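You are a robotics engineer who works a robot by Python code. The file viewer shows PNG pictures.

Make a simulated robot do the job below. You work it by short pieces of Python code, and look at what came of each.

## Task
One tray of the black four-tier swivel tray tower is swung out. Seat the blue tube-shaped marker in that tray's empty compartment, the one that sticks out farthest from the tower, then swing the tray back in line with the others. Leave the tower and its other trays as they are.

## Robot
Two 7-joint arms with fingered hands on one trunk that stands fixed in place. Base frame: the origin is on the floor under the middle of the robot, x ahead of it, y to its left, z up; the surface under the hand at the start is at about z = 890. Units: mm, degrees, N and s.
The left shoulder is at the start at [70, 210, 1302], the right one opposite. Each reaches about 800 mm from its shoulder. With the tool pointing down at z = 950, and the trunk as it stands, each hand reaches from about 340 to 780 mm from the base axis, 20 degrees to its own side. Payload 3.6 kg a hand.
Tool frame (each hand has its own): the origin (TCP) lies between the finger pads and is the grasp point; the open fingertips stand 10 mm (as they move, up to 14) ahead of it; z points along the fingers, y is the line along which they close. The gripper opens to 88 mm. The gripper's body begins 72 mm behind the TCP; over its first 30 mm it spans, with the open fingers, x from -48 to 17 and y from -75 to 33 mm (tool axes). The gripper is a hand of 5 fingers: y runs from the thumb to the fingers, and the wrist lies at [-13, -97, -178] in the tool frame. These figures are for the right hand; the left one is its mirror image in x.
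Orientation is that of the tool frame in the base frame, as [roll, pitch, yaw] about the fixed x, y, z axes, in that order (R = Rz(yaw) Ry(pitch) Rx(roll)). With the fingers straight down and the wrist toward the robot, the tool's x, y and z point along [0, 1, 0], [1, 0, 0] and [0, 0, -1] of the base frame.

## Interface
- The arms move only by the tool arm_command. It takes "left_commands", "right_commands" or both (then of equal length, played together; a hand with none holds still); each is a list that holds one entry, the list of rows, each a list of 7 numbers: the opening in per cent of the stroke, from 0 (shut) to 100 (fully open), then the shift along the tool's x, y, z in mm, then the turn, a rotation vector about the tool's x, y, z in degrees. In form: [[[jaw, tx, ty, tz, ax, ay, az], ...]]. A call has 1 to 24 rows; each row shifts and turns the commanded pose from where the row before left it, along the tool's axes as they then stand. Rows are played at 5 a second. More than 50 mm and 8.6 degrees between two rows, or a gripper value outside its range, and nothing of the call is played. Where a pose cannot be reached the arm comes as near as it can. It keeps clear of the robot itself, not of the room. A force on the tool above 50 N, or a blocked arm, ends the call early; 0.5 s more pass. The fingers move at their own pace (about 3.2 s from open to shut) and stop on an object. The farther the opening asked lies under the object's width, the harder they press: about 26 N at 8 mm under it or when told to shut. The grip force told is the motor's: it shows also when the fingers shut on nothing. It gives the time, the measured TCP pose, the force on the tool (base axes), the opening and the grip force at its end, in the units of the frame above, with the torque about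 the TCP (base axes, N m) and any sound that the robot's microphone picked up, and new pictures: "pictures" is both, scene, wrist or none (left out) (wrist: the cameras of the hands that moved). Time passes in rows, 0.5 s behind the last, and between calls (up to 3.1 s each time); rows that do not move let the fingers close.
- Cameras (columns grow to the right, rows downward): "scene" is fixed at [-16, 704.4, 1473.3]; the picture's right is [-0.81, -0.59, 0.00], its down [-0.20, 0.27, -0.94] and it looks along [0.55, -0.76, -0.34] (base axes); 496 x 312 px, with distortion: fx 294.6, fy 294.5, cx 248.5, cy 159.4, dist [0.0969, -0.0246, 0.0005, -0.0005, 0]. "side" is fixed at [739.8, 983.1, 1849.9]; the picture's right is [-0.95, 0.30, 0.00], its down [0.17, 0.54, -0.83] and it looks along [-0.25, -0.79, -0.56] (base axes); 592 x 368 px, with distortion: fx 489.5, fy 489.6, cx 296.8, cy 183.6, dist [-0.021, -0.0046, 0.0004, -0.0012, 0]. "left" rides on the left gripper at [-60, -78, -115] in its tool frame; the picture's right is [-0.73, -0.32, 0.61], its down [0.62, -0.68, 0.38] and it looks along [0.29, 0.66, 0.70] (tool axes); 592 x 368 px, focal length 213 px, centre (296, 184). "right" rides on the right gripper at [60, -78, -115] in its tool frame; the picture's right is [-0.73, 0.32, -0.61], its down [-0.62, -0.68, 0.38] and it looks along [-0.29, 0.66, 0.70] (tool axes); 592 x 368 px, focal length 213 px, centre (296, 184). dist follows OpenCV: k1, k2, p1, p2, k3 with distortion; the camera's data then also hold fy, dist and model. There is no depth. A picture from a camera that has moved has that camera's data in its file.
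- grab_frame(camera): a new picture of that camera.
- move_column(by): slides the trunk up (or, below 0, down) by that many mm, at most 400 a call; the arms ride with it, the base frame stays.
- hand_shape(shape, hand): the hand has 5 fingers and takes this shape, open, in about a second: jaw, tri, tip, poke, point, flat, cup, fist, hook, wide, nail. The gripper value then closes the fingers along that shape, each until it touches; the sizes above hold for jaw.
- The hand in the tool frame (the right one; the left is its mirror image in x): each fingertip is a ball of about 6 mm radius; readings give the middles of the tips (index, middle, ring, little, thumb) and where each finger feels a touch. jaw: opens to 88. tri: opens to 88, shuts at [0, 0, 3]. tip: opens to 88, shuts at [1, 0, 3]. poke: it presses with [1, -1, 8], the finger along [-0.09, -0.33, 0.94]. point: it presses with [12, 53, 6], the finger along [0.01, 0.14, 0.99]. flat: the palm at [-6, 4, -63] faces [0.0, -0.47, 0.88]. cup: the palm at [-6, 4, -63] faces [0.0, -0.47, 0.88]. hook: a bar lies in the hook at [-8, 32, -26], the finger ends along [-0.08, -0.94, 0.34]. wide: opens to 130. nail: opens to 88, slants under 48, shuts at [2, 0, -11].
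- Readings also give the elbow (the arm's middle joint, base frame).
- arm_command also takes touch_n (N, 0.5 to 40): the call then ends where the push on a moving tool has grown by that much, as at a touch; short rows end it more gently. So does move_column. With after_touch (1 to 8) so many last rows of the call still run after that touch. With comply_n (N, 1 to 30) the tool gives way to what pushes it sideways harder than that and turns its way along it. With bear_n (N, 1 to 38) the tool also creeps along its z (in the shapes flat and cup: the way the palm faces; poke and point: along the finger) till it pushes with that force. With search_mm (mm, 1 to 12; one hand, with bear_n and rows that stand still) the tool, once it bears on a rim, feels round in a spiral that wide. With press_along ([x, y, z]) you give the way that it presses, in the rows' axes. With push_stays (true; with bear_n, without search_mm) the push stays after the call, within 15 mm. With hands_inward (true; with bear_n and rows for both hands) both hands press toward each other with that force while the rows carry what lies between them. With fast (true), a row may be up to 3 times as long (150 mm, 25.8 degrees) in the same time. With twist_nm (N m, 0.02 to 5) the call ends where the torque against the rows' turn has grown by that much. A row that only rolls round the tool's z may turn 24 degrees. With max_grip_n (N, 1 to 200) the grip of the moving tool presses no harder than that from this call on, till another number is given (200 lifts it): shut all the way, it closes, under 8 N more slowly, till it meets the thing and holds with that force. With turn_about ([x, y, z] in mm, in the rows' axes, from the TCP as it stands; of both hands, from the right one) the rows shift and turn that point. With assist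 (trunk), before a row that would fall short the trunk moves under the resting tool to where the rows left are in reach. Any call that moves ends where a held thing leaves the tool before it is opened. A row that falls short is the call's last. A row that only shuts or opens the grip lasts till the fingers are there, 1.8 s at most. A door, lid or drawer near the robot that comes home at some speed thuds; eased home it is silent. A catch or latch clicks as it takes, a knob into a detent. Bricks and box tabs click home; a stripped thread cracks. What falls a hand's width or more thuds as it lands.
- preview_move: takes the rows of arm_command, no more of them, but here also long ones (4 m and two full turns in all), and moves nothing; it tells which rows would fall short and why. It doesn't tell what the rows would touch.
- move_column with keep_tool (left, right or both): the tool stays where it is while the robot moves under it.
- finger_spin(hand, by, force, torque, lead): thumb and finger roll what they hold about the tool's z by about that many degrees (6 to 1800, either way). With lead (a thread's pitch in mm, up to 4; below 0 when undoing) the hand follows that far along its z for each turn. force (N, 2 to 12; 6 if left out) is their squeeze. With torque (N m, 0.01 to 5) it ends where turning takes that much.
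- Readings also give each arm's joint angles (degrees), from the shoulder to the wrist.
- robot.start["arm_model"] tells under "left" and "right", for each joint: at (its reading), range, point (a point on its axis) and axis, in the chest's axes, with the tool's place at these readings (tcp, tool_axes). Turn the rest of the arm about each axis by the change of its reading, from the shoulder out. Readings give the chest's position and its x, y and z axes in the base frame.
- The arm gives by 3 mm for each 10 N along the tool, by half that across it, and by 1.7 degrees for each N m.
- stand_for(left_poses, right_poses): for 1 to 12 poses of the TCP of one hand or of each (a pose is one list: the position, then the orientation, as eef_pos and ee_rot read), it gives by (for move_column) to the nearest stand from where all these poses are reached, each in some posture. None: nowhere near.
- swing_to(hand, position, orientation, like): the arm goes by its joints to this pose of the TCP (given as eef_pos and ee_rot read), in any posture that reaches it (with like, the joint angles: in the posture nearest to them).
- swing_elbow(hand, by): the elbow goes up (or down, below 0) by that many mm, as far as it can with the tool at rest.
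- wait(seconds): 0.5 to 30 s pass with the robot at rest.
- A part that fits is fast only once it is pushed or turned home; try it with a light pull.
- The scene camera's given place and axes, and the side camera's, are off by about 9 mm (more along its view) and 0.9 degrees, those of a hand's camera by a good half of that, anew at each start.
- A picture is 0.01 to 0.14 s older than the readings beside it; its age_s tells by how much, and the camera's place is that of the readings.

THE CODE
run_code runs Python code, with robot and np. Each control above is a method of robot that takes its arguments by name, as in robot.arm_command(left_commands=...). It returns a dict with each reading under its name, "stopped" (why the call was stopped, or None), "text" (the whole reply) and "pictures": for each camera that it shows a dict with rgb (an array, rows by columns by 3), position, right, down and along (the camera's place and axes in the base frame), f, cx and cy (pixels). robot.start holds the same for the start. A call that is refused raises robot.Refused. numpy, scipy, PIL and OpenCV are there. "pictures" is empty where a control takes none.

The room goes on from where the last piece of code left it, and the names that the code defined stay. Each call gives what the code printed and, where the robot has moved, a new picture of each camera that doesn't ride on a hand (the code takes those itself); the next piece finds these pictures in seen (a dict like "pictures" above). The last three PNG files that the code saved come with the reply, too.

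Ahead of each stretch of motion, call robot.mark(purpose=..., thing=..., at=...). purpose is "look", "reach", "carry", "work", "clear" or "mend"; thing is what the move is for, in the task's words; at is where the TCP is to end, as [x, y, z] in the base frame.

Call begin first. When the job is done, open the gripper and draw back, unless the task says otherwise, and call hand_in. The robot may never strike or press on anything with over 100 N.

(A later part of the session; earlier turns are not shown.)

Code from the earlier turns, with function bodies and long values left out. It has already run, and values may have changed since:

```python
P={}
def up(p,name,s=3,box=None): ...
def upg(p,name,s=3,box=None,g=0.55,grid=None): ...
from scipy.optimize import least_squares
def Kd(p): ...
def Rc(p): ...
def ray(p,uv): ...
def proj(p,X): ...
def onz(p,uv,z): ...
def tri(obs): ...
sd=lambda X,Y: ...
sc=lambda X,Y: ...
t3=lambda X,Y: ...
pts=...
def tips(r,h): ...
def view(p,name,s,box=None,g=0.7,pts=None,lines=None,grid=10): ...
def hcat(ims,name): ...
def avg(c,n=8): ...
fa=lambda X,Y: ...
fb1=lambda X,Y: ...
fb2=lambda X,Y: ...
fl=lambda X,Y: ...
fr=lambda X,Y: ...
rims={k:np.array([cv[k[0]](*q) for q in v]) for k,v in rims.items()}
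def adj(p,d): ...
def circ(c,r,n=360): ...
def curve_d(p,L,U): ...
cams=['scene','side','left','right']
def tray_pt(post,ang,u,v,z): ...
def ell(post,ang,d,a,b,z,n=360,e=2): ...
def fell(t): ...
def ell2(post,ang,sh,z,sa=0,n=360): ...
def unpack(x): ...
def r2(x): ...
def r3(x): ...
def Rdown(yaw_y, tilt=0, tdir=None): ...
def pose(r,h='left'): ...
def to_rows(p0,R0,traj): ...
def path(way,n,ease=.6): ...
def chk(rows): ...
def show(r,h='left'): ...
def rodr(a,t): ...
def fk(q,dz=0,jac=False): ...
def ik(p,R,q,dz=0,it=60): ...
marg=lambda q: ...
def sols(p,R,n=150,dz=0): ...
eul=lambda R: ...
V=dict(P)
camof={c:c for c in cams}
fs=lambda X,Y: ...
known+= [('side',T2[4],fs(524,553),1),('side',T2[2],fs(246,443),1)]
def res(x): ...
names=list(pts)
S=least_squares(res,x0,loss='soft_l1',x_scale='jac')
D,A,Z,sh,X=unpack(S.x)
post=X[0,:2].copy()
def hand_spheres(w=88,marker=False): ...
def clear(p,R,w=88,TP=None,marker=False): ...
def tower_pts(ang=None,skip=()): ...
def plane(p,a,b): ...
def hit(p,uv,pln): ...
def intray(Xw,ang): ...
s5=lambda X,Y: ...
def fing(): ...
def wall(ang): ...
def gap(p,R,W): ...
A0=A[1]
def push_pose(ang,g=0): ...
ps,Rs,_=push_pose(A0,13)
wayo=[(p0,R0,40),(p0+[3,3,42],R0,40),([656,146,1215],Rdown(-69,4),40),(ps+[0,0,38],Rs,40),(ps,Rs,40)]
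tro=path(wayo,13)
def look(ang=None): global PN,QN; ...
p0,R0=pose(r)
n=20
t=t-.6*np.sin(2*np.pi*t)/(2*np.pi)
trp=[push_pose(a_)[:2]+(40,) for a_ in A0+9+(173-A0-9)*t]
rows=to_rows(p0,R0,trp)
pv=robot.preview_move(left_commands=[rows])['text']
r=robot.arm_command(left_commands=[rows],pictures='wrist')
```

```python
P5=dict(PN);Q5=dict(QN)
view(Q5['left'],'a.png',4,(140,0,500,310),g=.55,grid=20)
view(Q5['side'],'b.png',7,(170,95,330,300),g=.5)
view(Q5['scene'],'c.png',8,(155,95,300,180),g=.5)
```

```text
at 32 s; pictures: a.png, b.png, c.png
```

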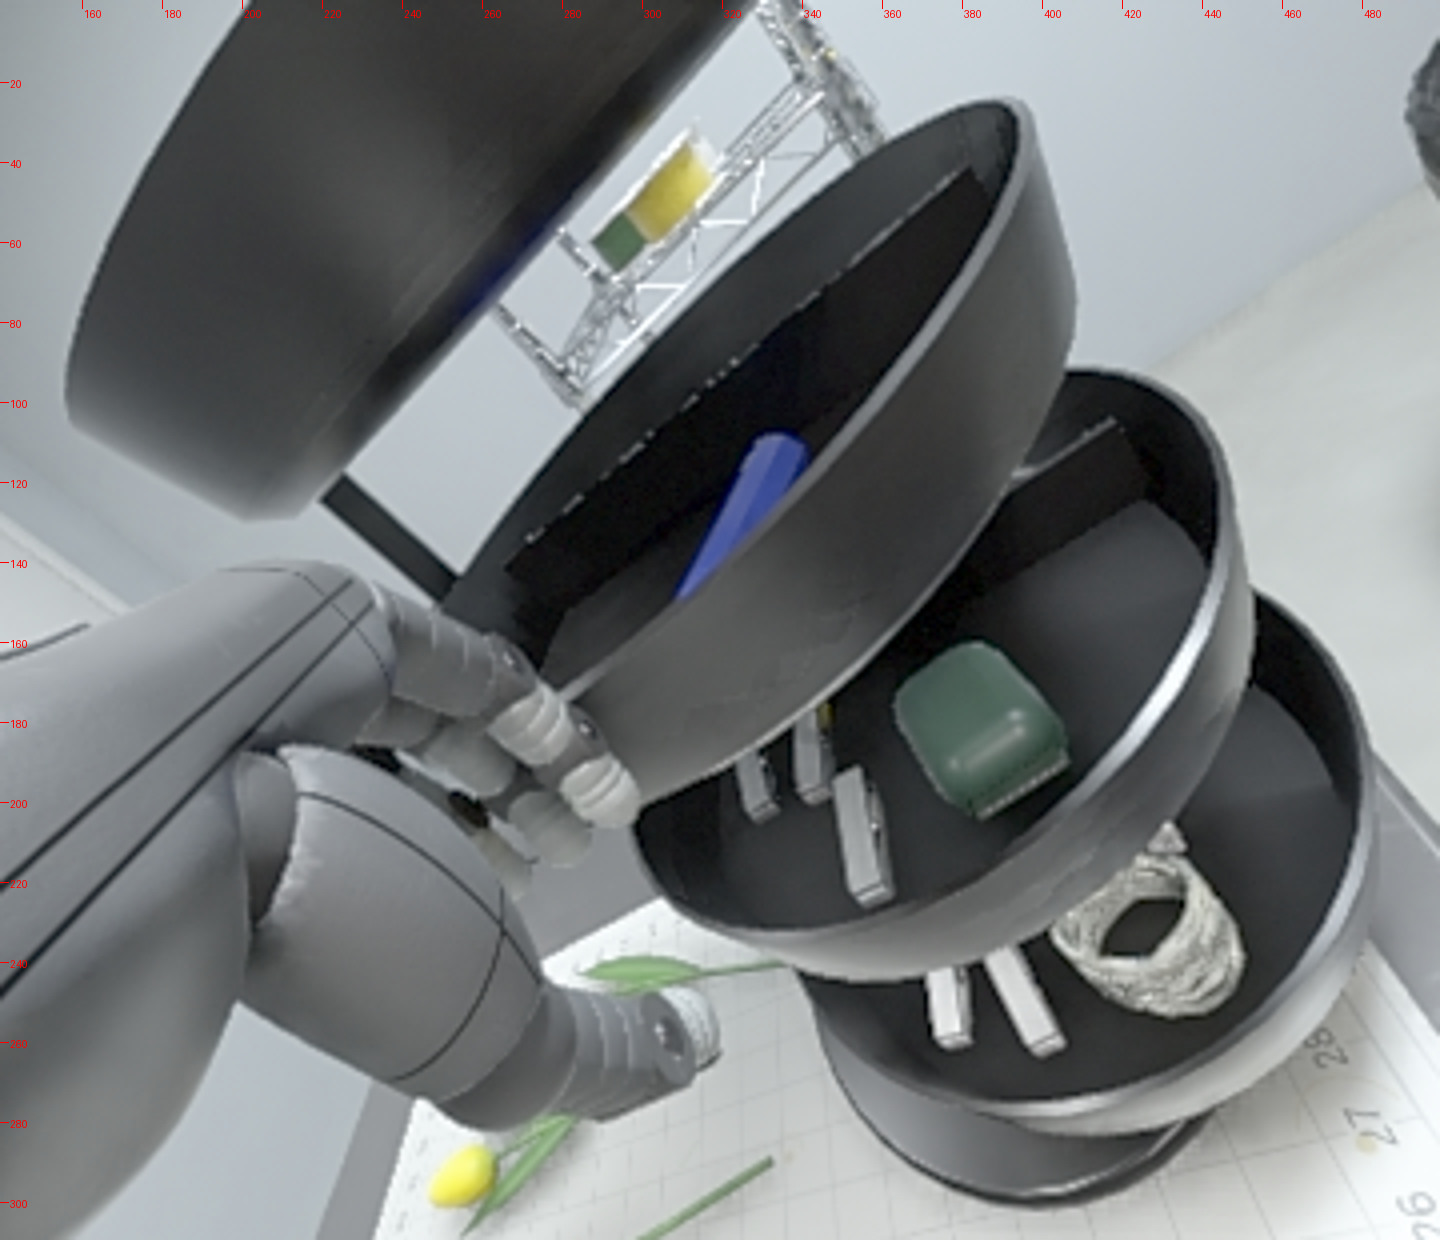

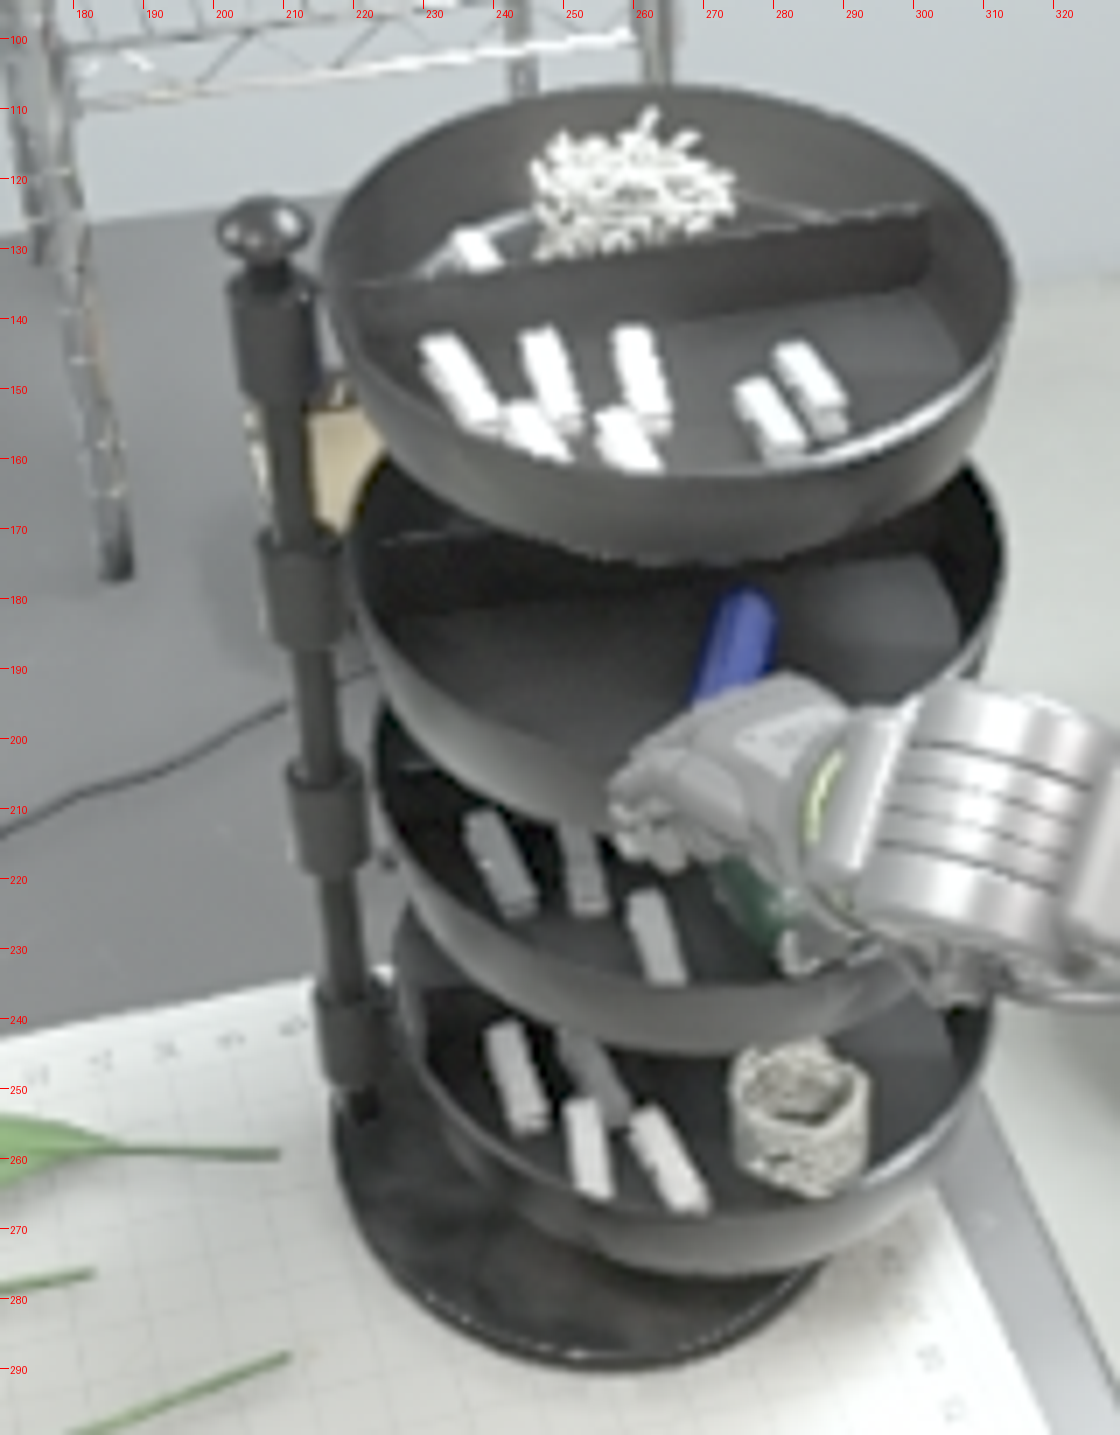

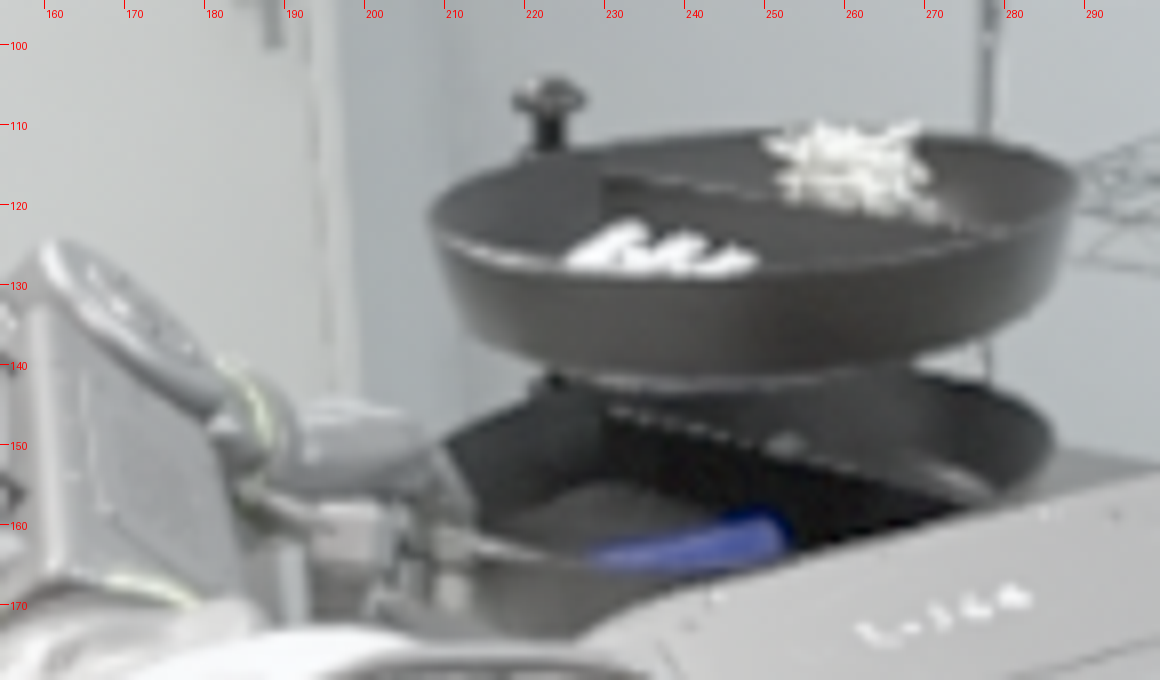

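```python
f4=lambda X,Y:(140+X/4,Y/4)
new={('left5',0):[f4(*q) for q in [(65,385),(78,310),(112,220),(165,122),(247,3)]],
('left5',4):[f4(*q) for q in [(462,572),(520,490),(600,398),(700,295),(800,205),(900,135),(960,106),(1005,96),(1030,115),(1030,165),(1002,232),(950,315),(880,405),(790,503),(690,597),(580,693)]],
('left5',2):[f4(*q) for q in [(1090,368),(1150,378),(1205,425),(1230,490),(1231,570),(1205,650),(1160,722),(1090,800),(1000,870),(900,917),(800,938),(720,930),(660,890),(634,830)]],
('left5',3):[f4(*q) for q in [(1260,590),(1320,635),(1362,710),(1378,795),(1368,880),(1335,960),(1275,1035),(1190,1090),(1080,1116),(980,1112),(890,1076),(830,1025)]],
('side',4):[sd(*q) for q in [(380,455),(356,505),(350,555),(365,610),(420,680),(500,735),(580,765),(970,455),(996,500),(1005,555),(992,625)]],
('scene',4):[sc(*q) for q in [(445,445),(510,410),(930,370),(1000,390),(1045,420),(1056,445),(1035,480),(480,548),(560,563),(660,570)]]}
R2={**rims,**{k:np.array(v) for k,v in new.items()}}
R2[('side',0)]=np.r_[rims[('side',0)],[sd(1000,235),sd(1016,290),sd(1003,345)]]
R2[('side',2)]=np.r_[rims[('side',2)],[sd(378,715),sd(374,770),sd(392,838),sd(450,905),sd(540,960),sd(640,985)]]
V['left5']=P5['left'];camof['left5']='left'
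pts['tulipY2']['left5']=f4(463,1176); pts['corn1']['left5']=t3(762,1008); pts['twig1']['left5']=t3(1168,984)
nx=len(S.x)
def res5(x):
    D,A,Z,sh,X=unpack(x[:nx]); A=np.r_[A,x[nx]]; Z=np.r_[Z,Z[1]]
    ex={'left5':x[nx+1:nx+7],'left2':x[nx+7:nx+13]}
    Q={v:adj(V[v],D[camof[v]]+ex.get(v,0)) for v in V}; o=list(x[nx+1:]/np.tile([2,2,2,.3,.3,.3],2))
    for c in cams:
        k=1 if c in('scene','side') else .55
        o+=list(D[c]/(k*np.array([5,5,8,.55,.55,.55])))
    for c,K_,uv,s in known:o+=list((proj(Q[c],K_)[0]-uv)/s)
    for k,Xk in zip(names,X):
        for c,uv in pts[k].items(): o+=list((proj(Q[c],Xk)[0]-uv)/.7)
    for (c,i),U in R2.items(): o+=list(curve_d(Q[c],ell2(X[0],A[i],sh,Z[i]),U)/.7)
    return np.array(o)
S5=least_squares(res5,np.r_[S.x,173.5,np.zeros(12)],loss='soft_l1',x_scale='jac')
D5,A5,Z5,sh5,X5=unpack(S5.x[:nx]);print(np.sqrt((S5.fun**2).mean()),A5,S5.x[nx:],Z5,sh5,X5[0])
```

```text
0.966868349327932 [180.75 125.67 180.85 179.97] [176.3    0.5    1.06   1.65   0.1   -0.41   0.25   1.26   2.71  -0.14   0.06  -0.14  -0.11] [1287.84 1182.77 1077.69  972.62] [132.25 -30.38 117.44 144.77] [ 635.15  -62.94 1306.18]
at 32 s; pictures: none, as the robot has not moved
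```

```python
pa,Ra,_=push_pose(173)
trp=[push_pose(173+k)[:2]+(40,) for k in [.6,1.5,2.4,3.2,3.8,4.2]]
rows=to_rows(pa,Ra,trp); chk(rows)
r=robot.arm_command(left_commands=[rows],touch_n=5,pictures='wrist'); show(r); print(trp[-1][0])
look(179.6)
P6=dict(PN);Q6=dict(QN)
view(Q6['left'],'a.png',4,(140,0,500,310),g=.55,grid=20)
view(Q6['side'],'b.png',7,(170,95,330,300),g=.5)
view(Q6['scene'],'c.png',8,(155,95,300,180),g=.5)
```

```text
6 rows, max step 3.2 0.4
stopped None
t: 33.6
left_eef_pos: [509.0, 144.1, 1157.9]
left_ee_rot: [156.8, 0.0, 12.6]
left_ft_force: [-0.1, 0.0, -0.4]
left_moment: [-0.02, -0.01, 0.02]
left_width: 36.3
left_grasp_force: 0.1
left_shape: jaw
left_fingertips: [[-6.2, 24.2, 2.8], [8.7, 22.6, 3.1], [23.2, 24.2, 0.4], [35.5, 26.3, -10.5], [0.4, -24.6, 2.2]]
left_joint angles: [72.7, 60.4, -72.6, 101.5, 126.7, -49.3, -53.9]
left_elbow: [241.1, 465.7, 1260.1]
left joints allow a turn about the tool's z of: [50.0, -30.0]
trunk travel left (down, up): [-839.0, 101.0]
chest position: [3.4, 0.1, 1311.0]
chest axes: [[1.0, 0.0, -0.0028], [0.0, 1.0, -0.0007], [0.0028, 0.0007, 1.0]]
[ 510.34  143.36 1156.24]
at 34 s; pictures: scene, side, a.png, b.png, c.png
```

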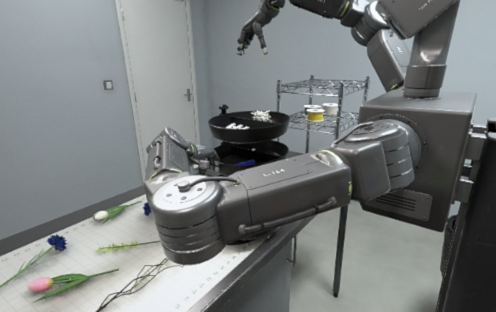

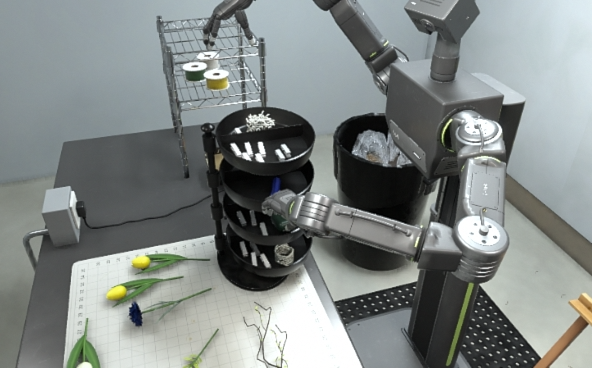

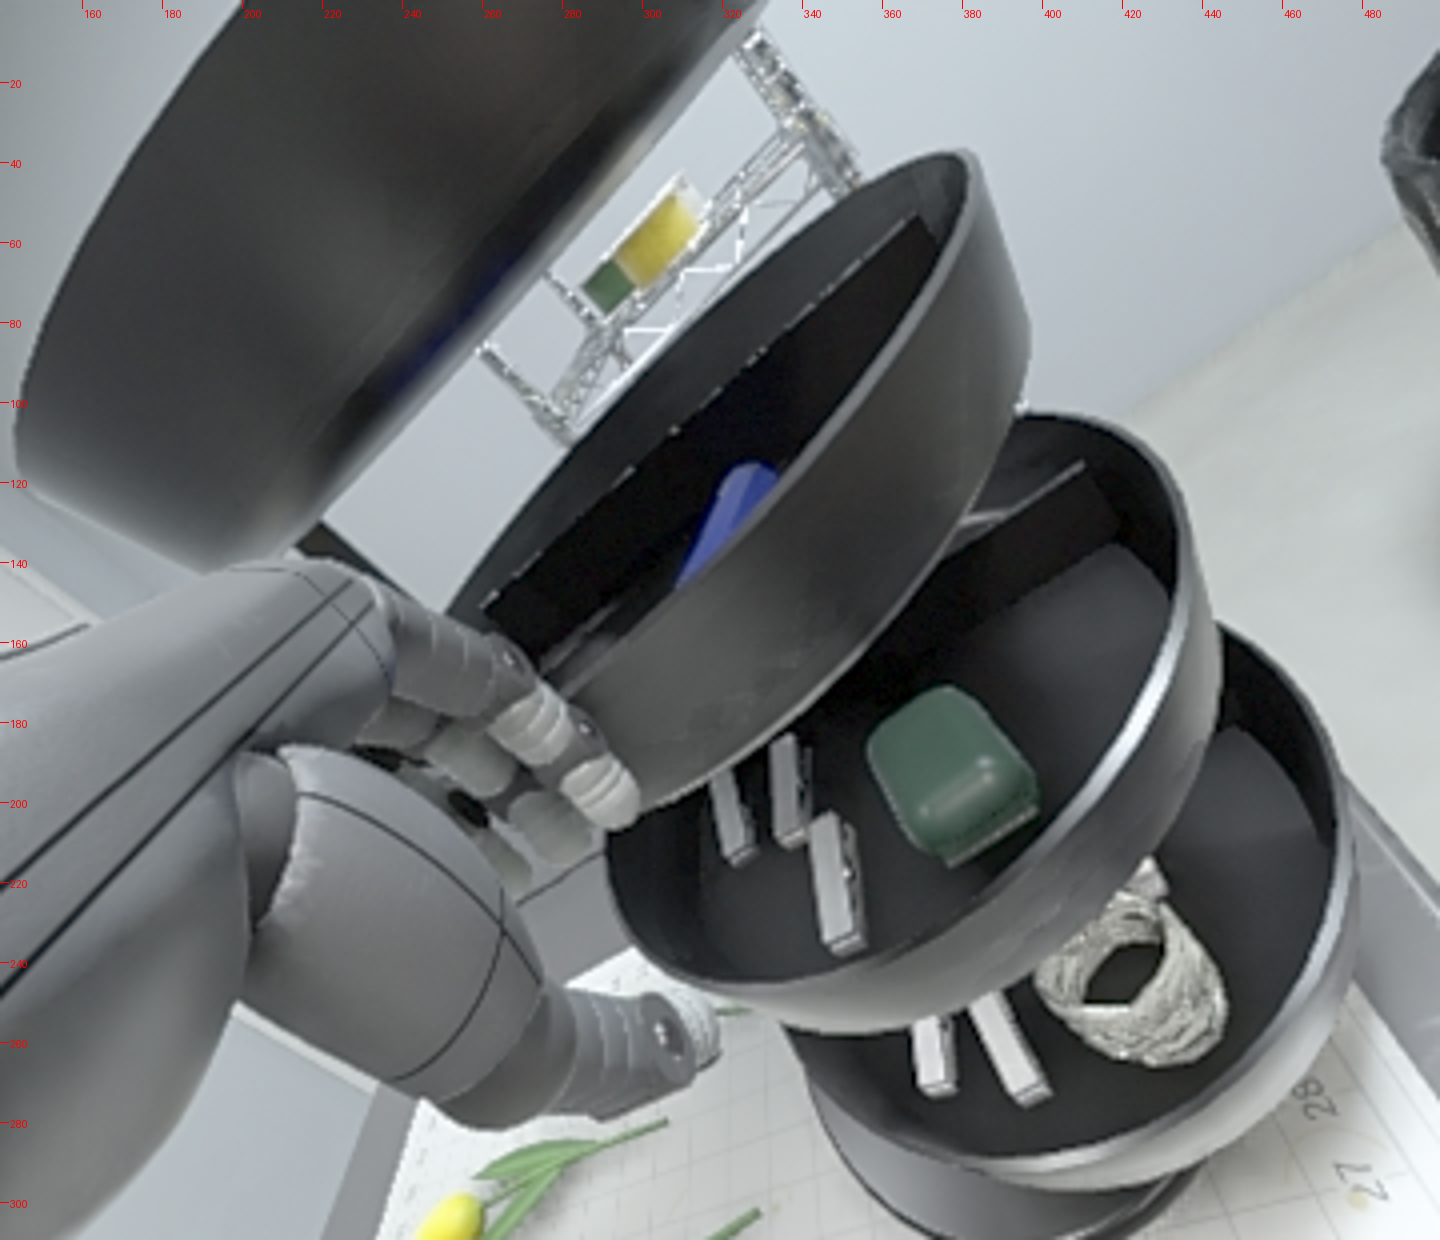

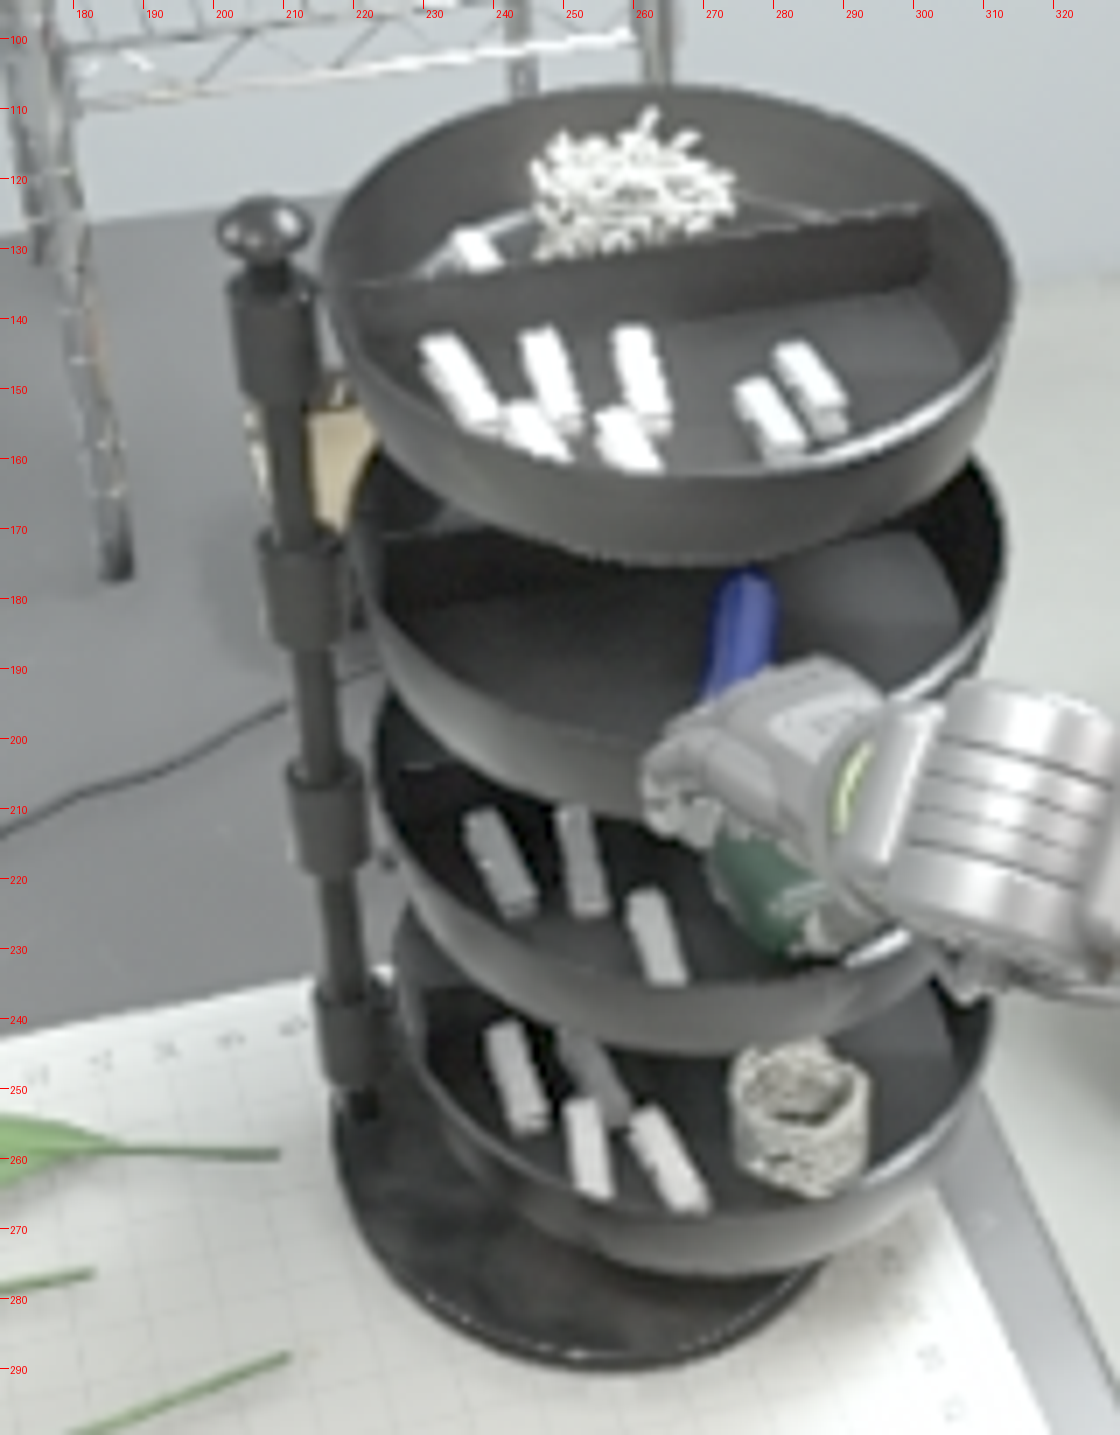

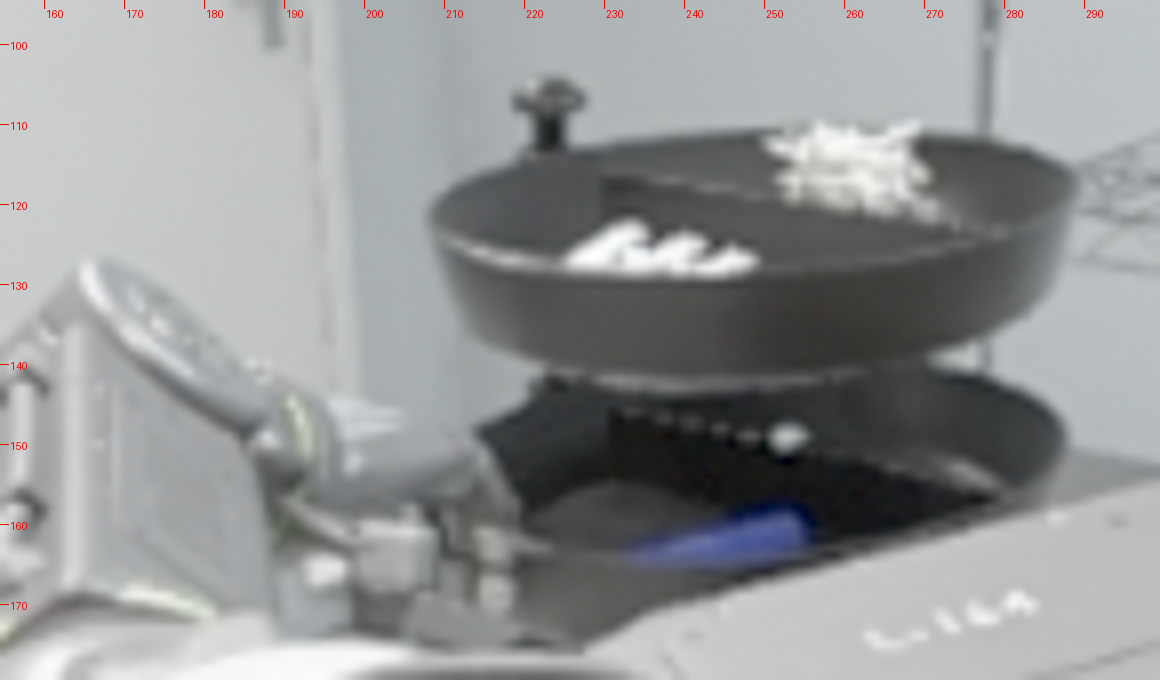

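```python
obs={0:[(15,440),(25,370),(65,250),(130,125),(228,3)],
1:[(450,612),(520,505),(600,410),(700,310),(800,225),(880,172),(945,149),(972,160),(975,210),(950,280),(900,360),(830,450),(750,540),(660,622),(575,693)],
2:[(1050,411),(1110,423),(1160,460),(1188,530),(1192,610),(1172,690),(1125,775),(1055,855),(965,925),(870,972),(770,992),(690,981),(630,935),(605,860)],
3:[(1230,627),(1290,673),(1333,750),(1353,835),(1346,925),(1315,1005),(1255,1085),(1170,1142),(1070,1170),(970,1168),(880,1133),(820,1080)]}
def rf(x):
    q=adj(P6['left'],D5['left']+x[:6]); o=list(x[:6]/[2,2,2,.3,.3,.3])
    for i,U in obs.items(): o+=list(curve_d(q,ell2(X5[0],x[6+i],sh5,Z5[i]),np.array([f4(*u) for u in U]))/.7)
    return np.array(o)
s=least_squares(rf,np.r_[np.zeros(6),[180]*4],loss='soft_l1');print(s.x,np.sqrt((s.fun**2).mean()))
qs=adj(P6['side'],D5['side'])
for i,uv in [(0,(922,287)),(1,(912,530))]:
    w=onz(qs,sd(*uv),Z5[i]-38)[:2]-X5[0,:2];print(i,np.linalg.norm(w),np.degrees(np.arctan2(w[1],w[0]))%360)
```

```text
[  0.72  -3.04   4.45   0.11   0.17   0.7  183.37 182.82 183.29 182.  ] 1.1075962204695182
0 232.61208131073684 178.2498245891404
1 229.7305512831757 178.46408728027018
at 34 s; pictures: none, as the robot has not moved
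```

```python
p0,R0=pose(r)
way=[(p0,R0,40),(p0+[-2,35,2],R0,40),([490,235,1180],Rdown(-72,18),100),([465,295,1205],Rdown(-65,12),100)]
tr=path(way,10); rows=to_rows(p0,R0,tr); chk(rows)
pv=robot.preview_move(left_commands=[rows])['text'];print(pv);assert 'every row' in pv
robot.mark(purpose='clear',thing='swung-out tray',at=[465,295,1205])
r=robot.arm_command(left_commands=[rows],pictures='wrist'); show(r)
PF={c:avg(c,4) for c in cams}
view(PF['left'],'a.png',3,g=.65)
hcat([view(P['side'],None,4,(130,90,340,368),g=.6),view(PF['side'],None,4,(130,90,340,368),g=.6)],'b.png')
dd=np.abs(PF['side']['rgb']-P6['side']['rgb']); pd=dict(PF['side']);pd['rgb']=np.clip(dd*4,0,255); view(pd,'c.png',4,(130,90,340,368),g=1)
```

```text
10 rows, max step 26.6 3.3
every row is in reach
left fingertips at the last pose, as now bent (base frame): [[472.0, 270.0, 1205.0], [484.0, 277.0, 1205.0], [497.0, 282.0, 1208.0], [508.0, 288.0, 1218.0], [456.0, 316.0, 1196.0]]
stopped None
t: 36.0
left_eef_pos: [465.4, 293.6, 1204.2]
left_ee_rot: [167.6, 0.3, 25.0]
left_ft_force: [0.4, 0.8, -0.7]
left_moment: [-0.02, 0.01, -0.01]
left_width: 83.5
left_grasp_force: 0.0
left_shape: jaw
left_fingertips: [[-4.5, 49.4, 2.1], [8.7, 49.8, 3.2], [22.5, 51.0, -0.1], [35.2, 45.6, -15.5], [-0.4, -51.1, 1.2]]
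left_joint angles: [76.7, 80.9, -66.5, 105.4, 124.3, -63.7, -45.7]
left_elbow: [143.9, 511.1, 1296.6]
left joints allow a turn about the tool's z of: [30.0, -90.0]
trunk travel left (down, up): [-839.0, 101.0]
chest position: [3.3, 1.8, 1311.6]
chest axes: [[1.0, 0.0, -0.0023], [0.0, 1.0, -0.0011], [0.0023, 0.0011, 1.0]]
at 36 s; pictures: scene, side, a.png, b.png, c.png
```

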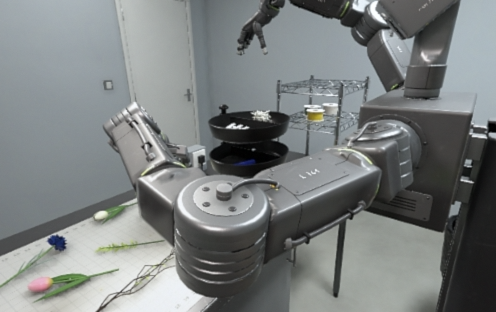

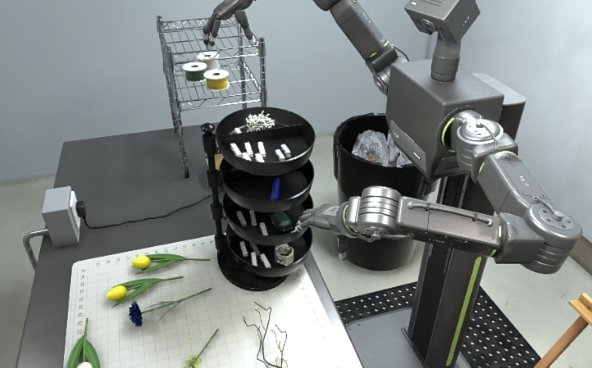

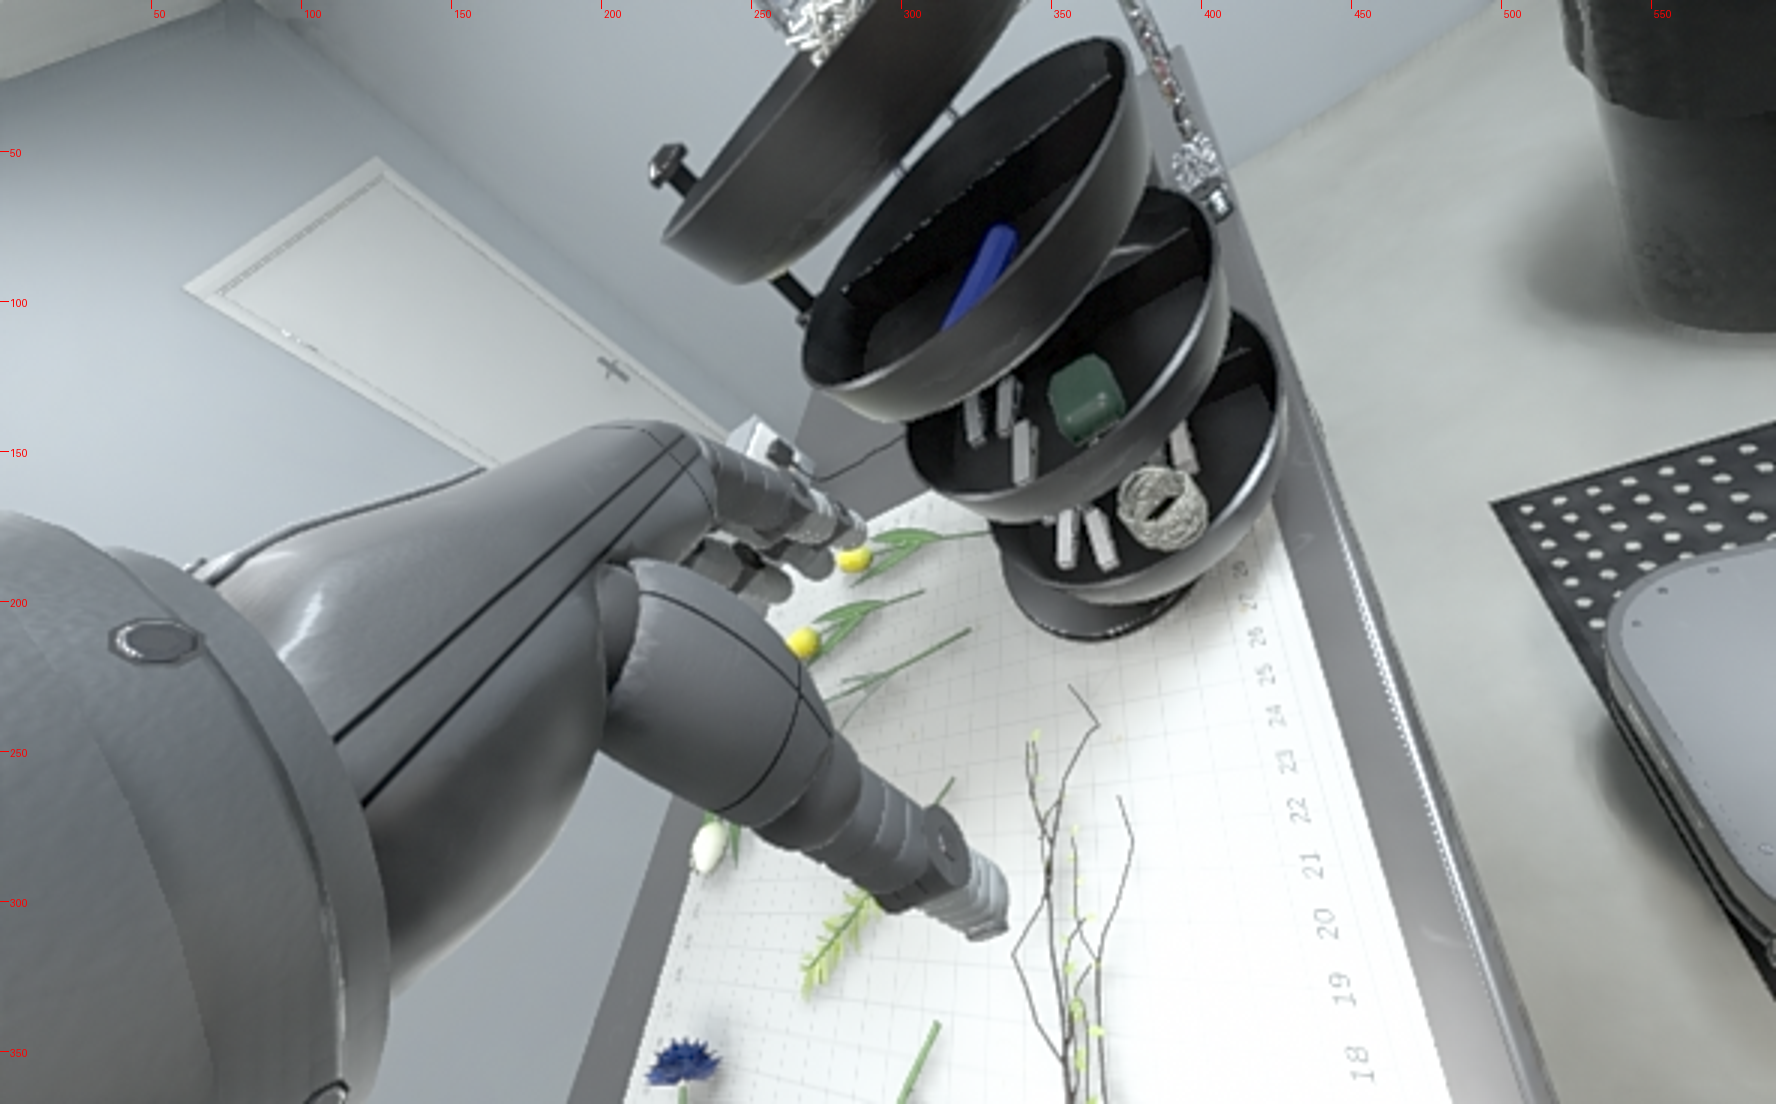

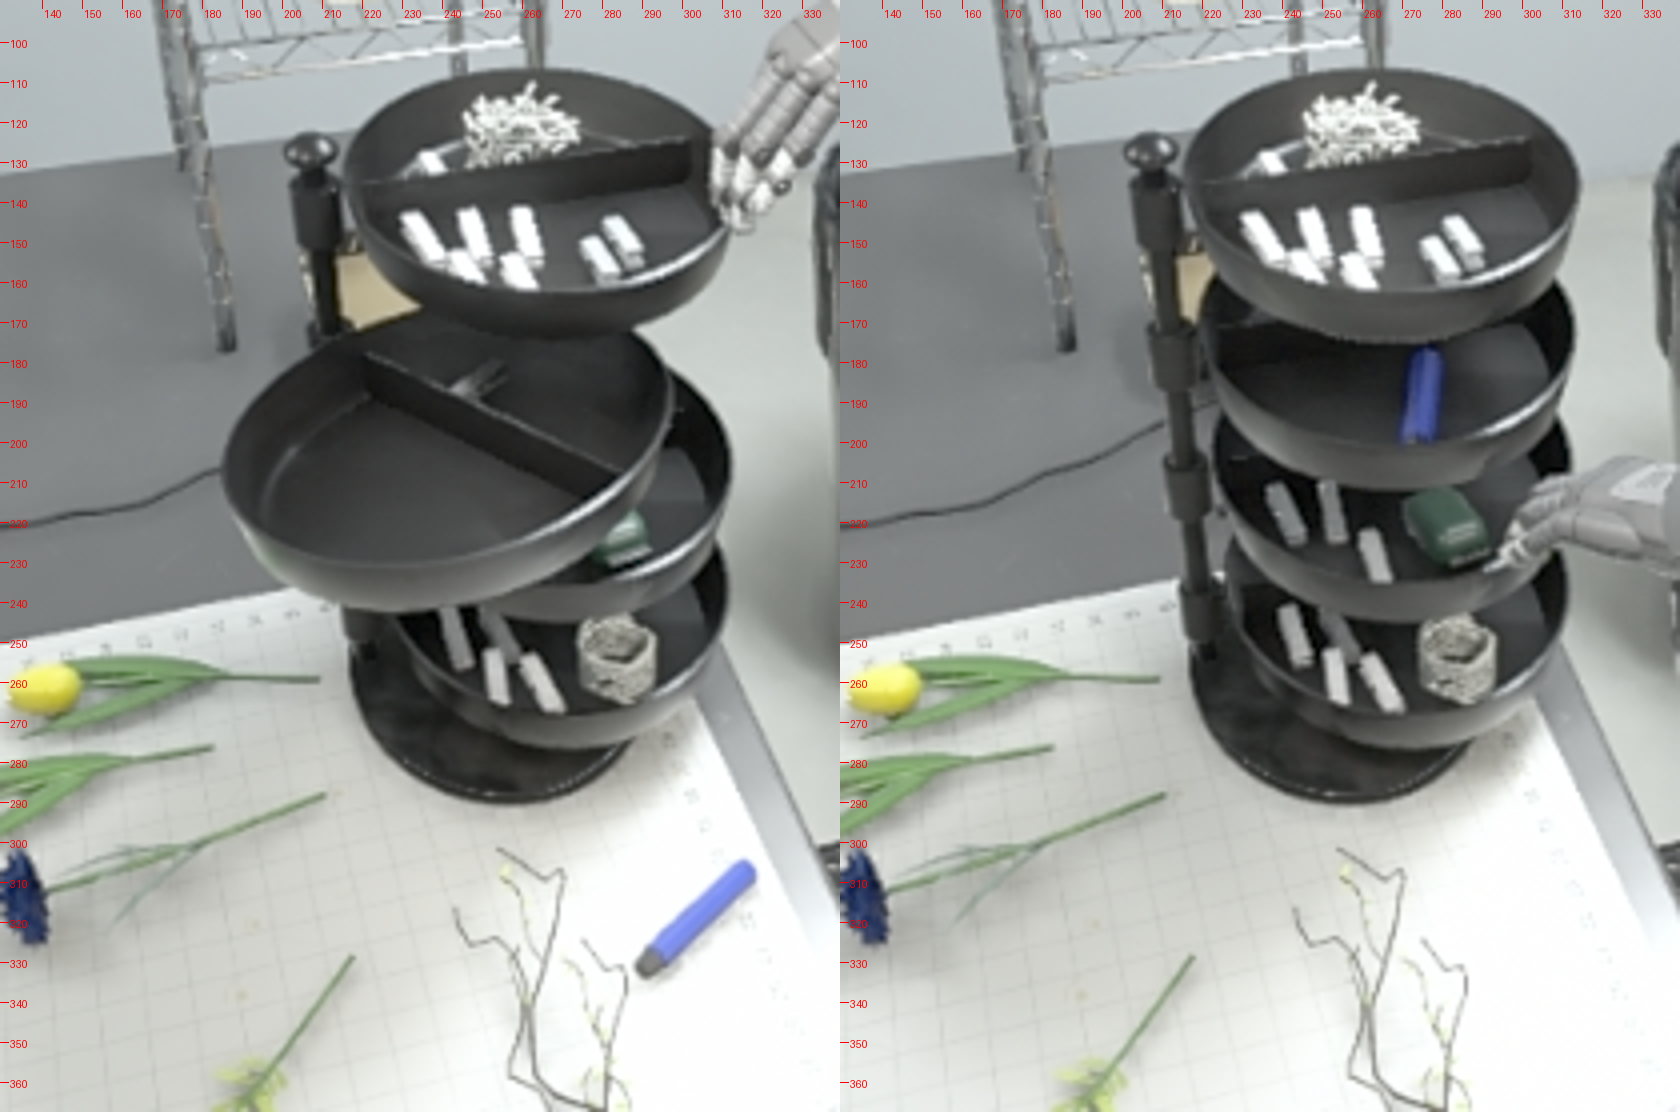

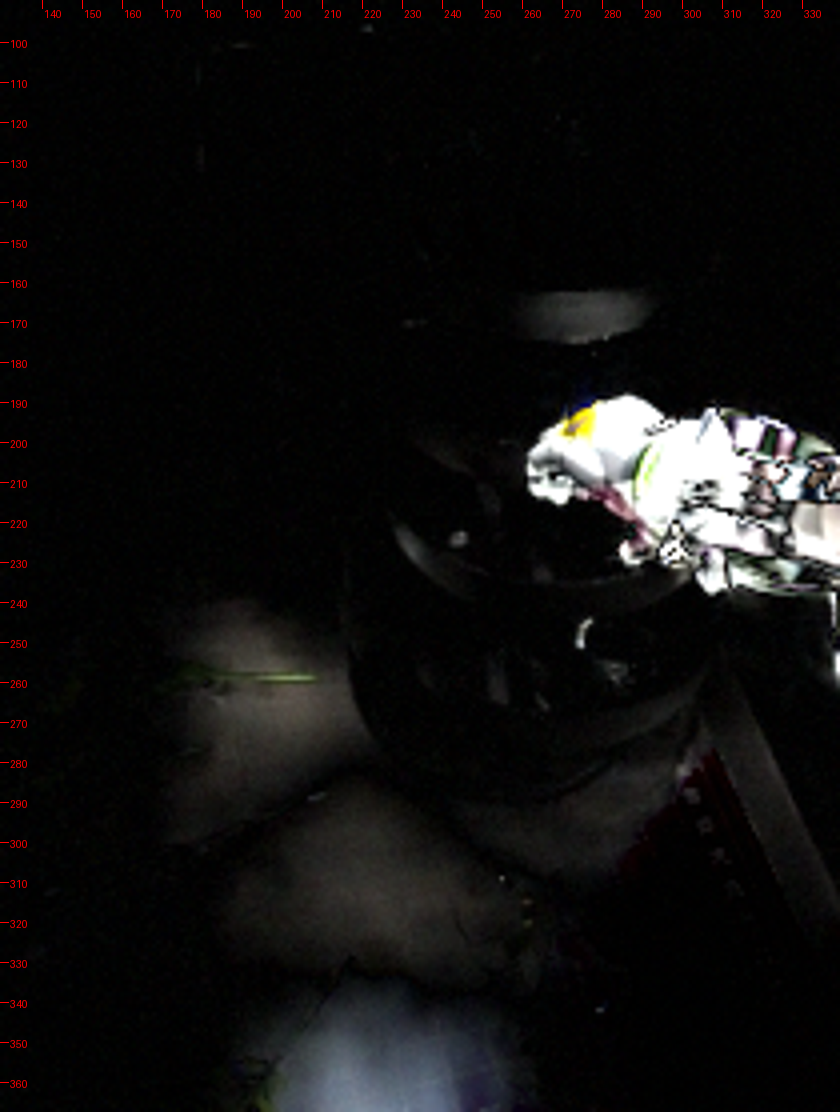

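Request:
hand_in()

```text
Handed in.
```

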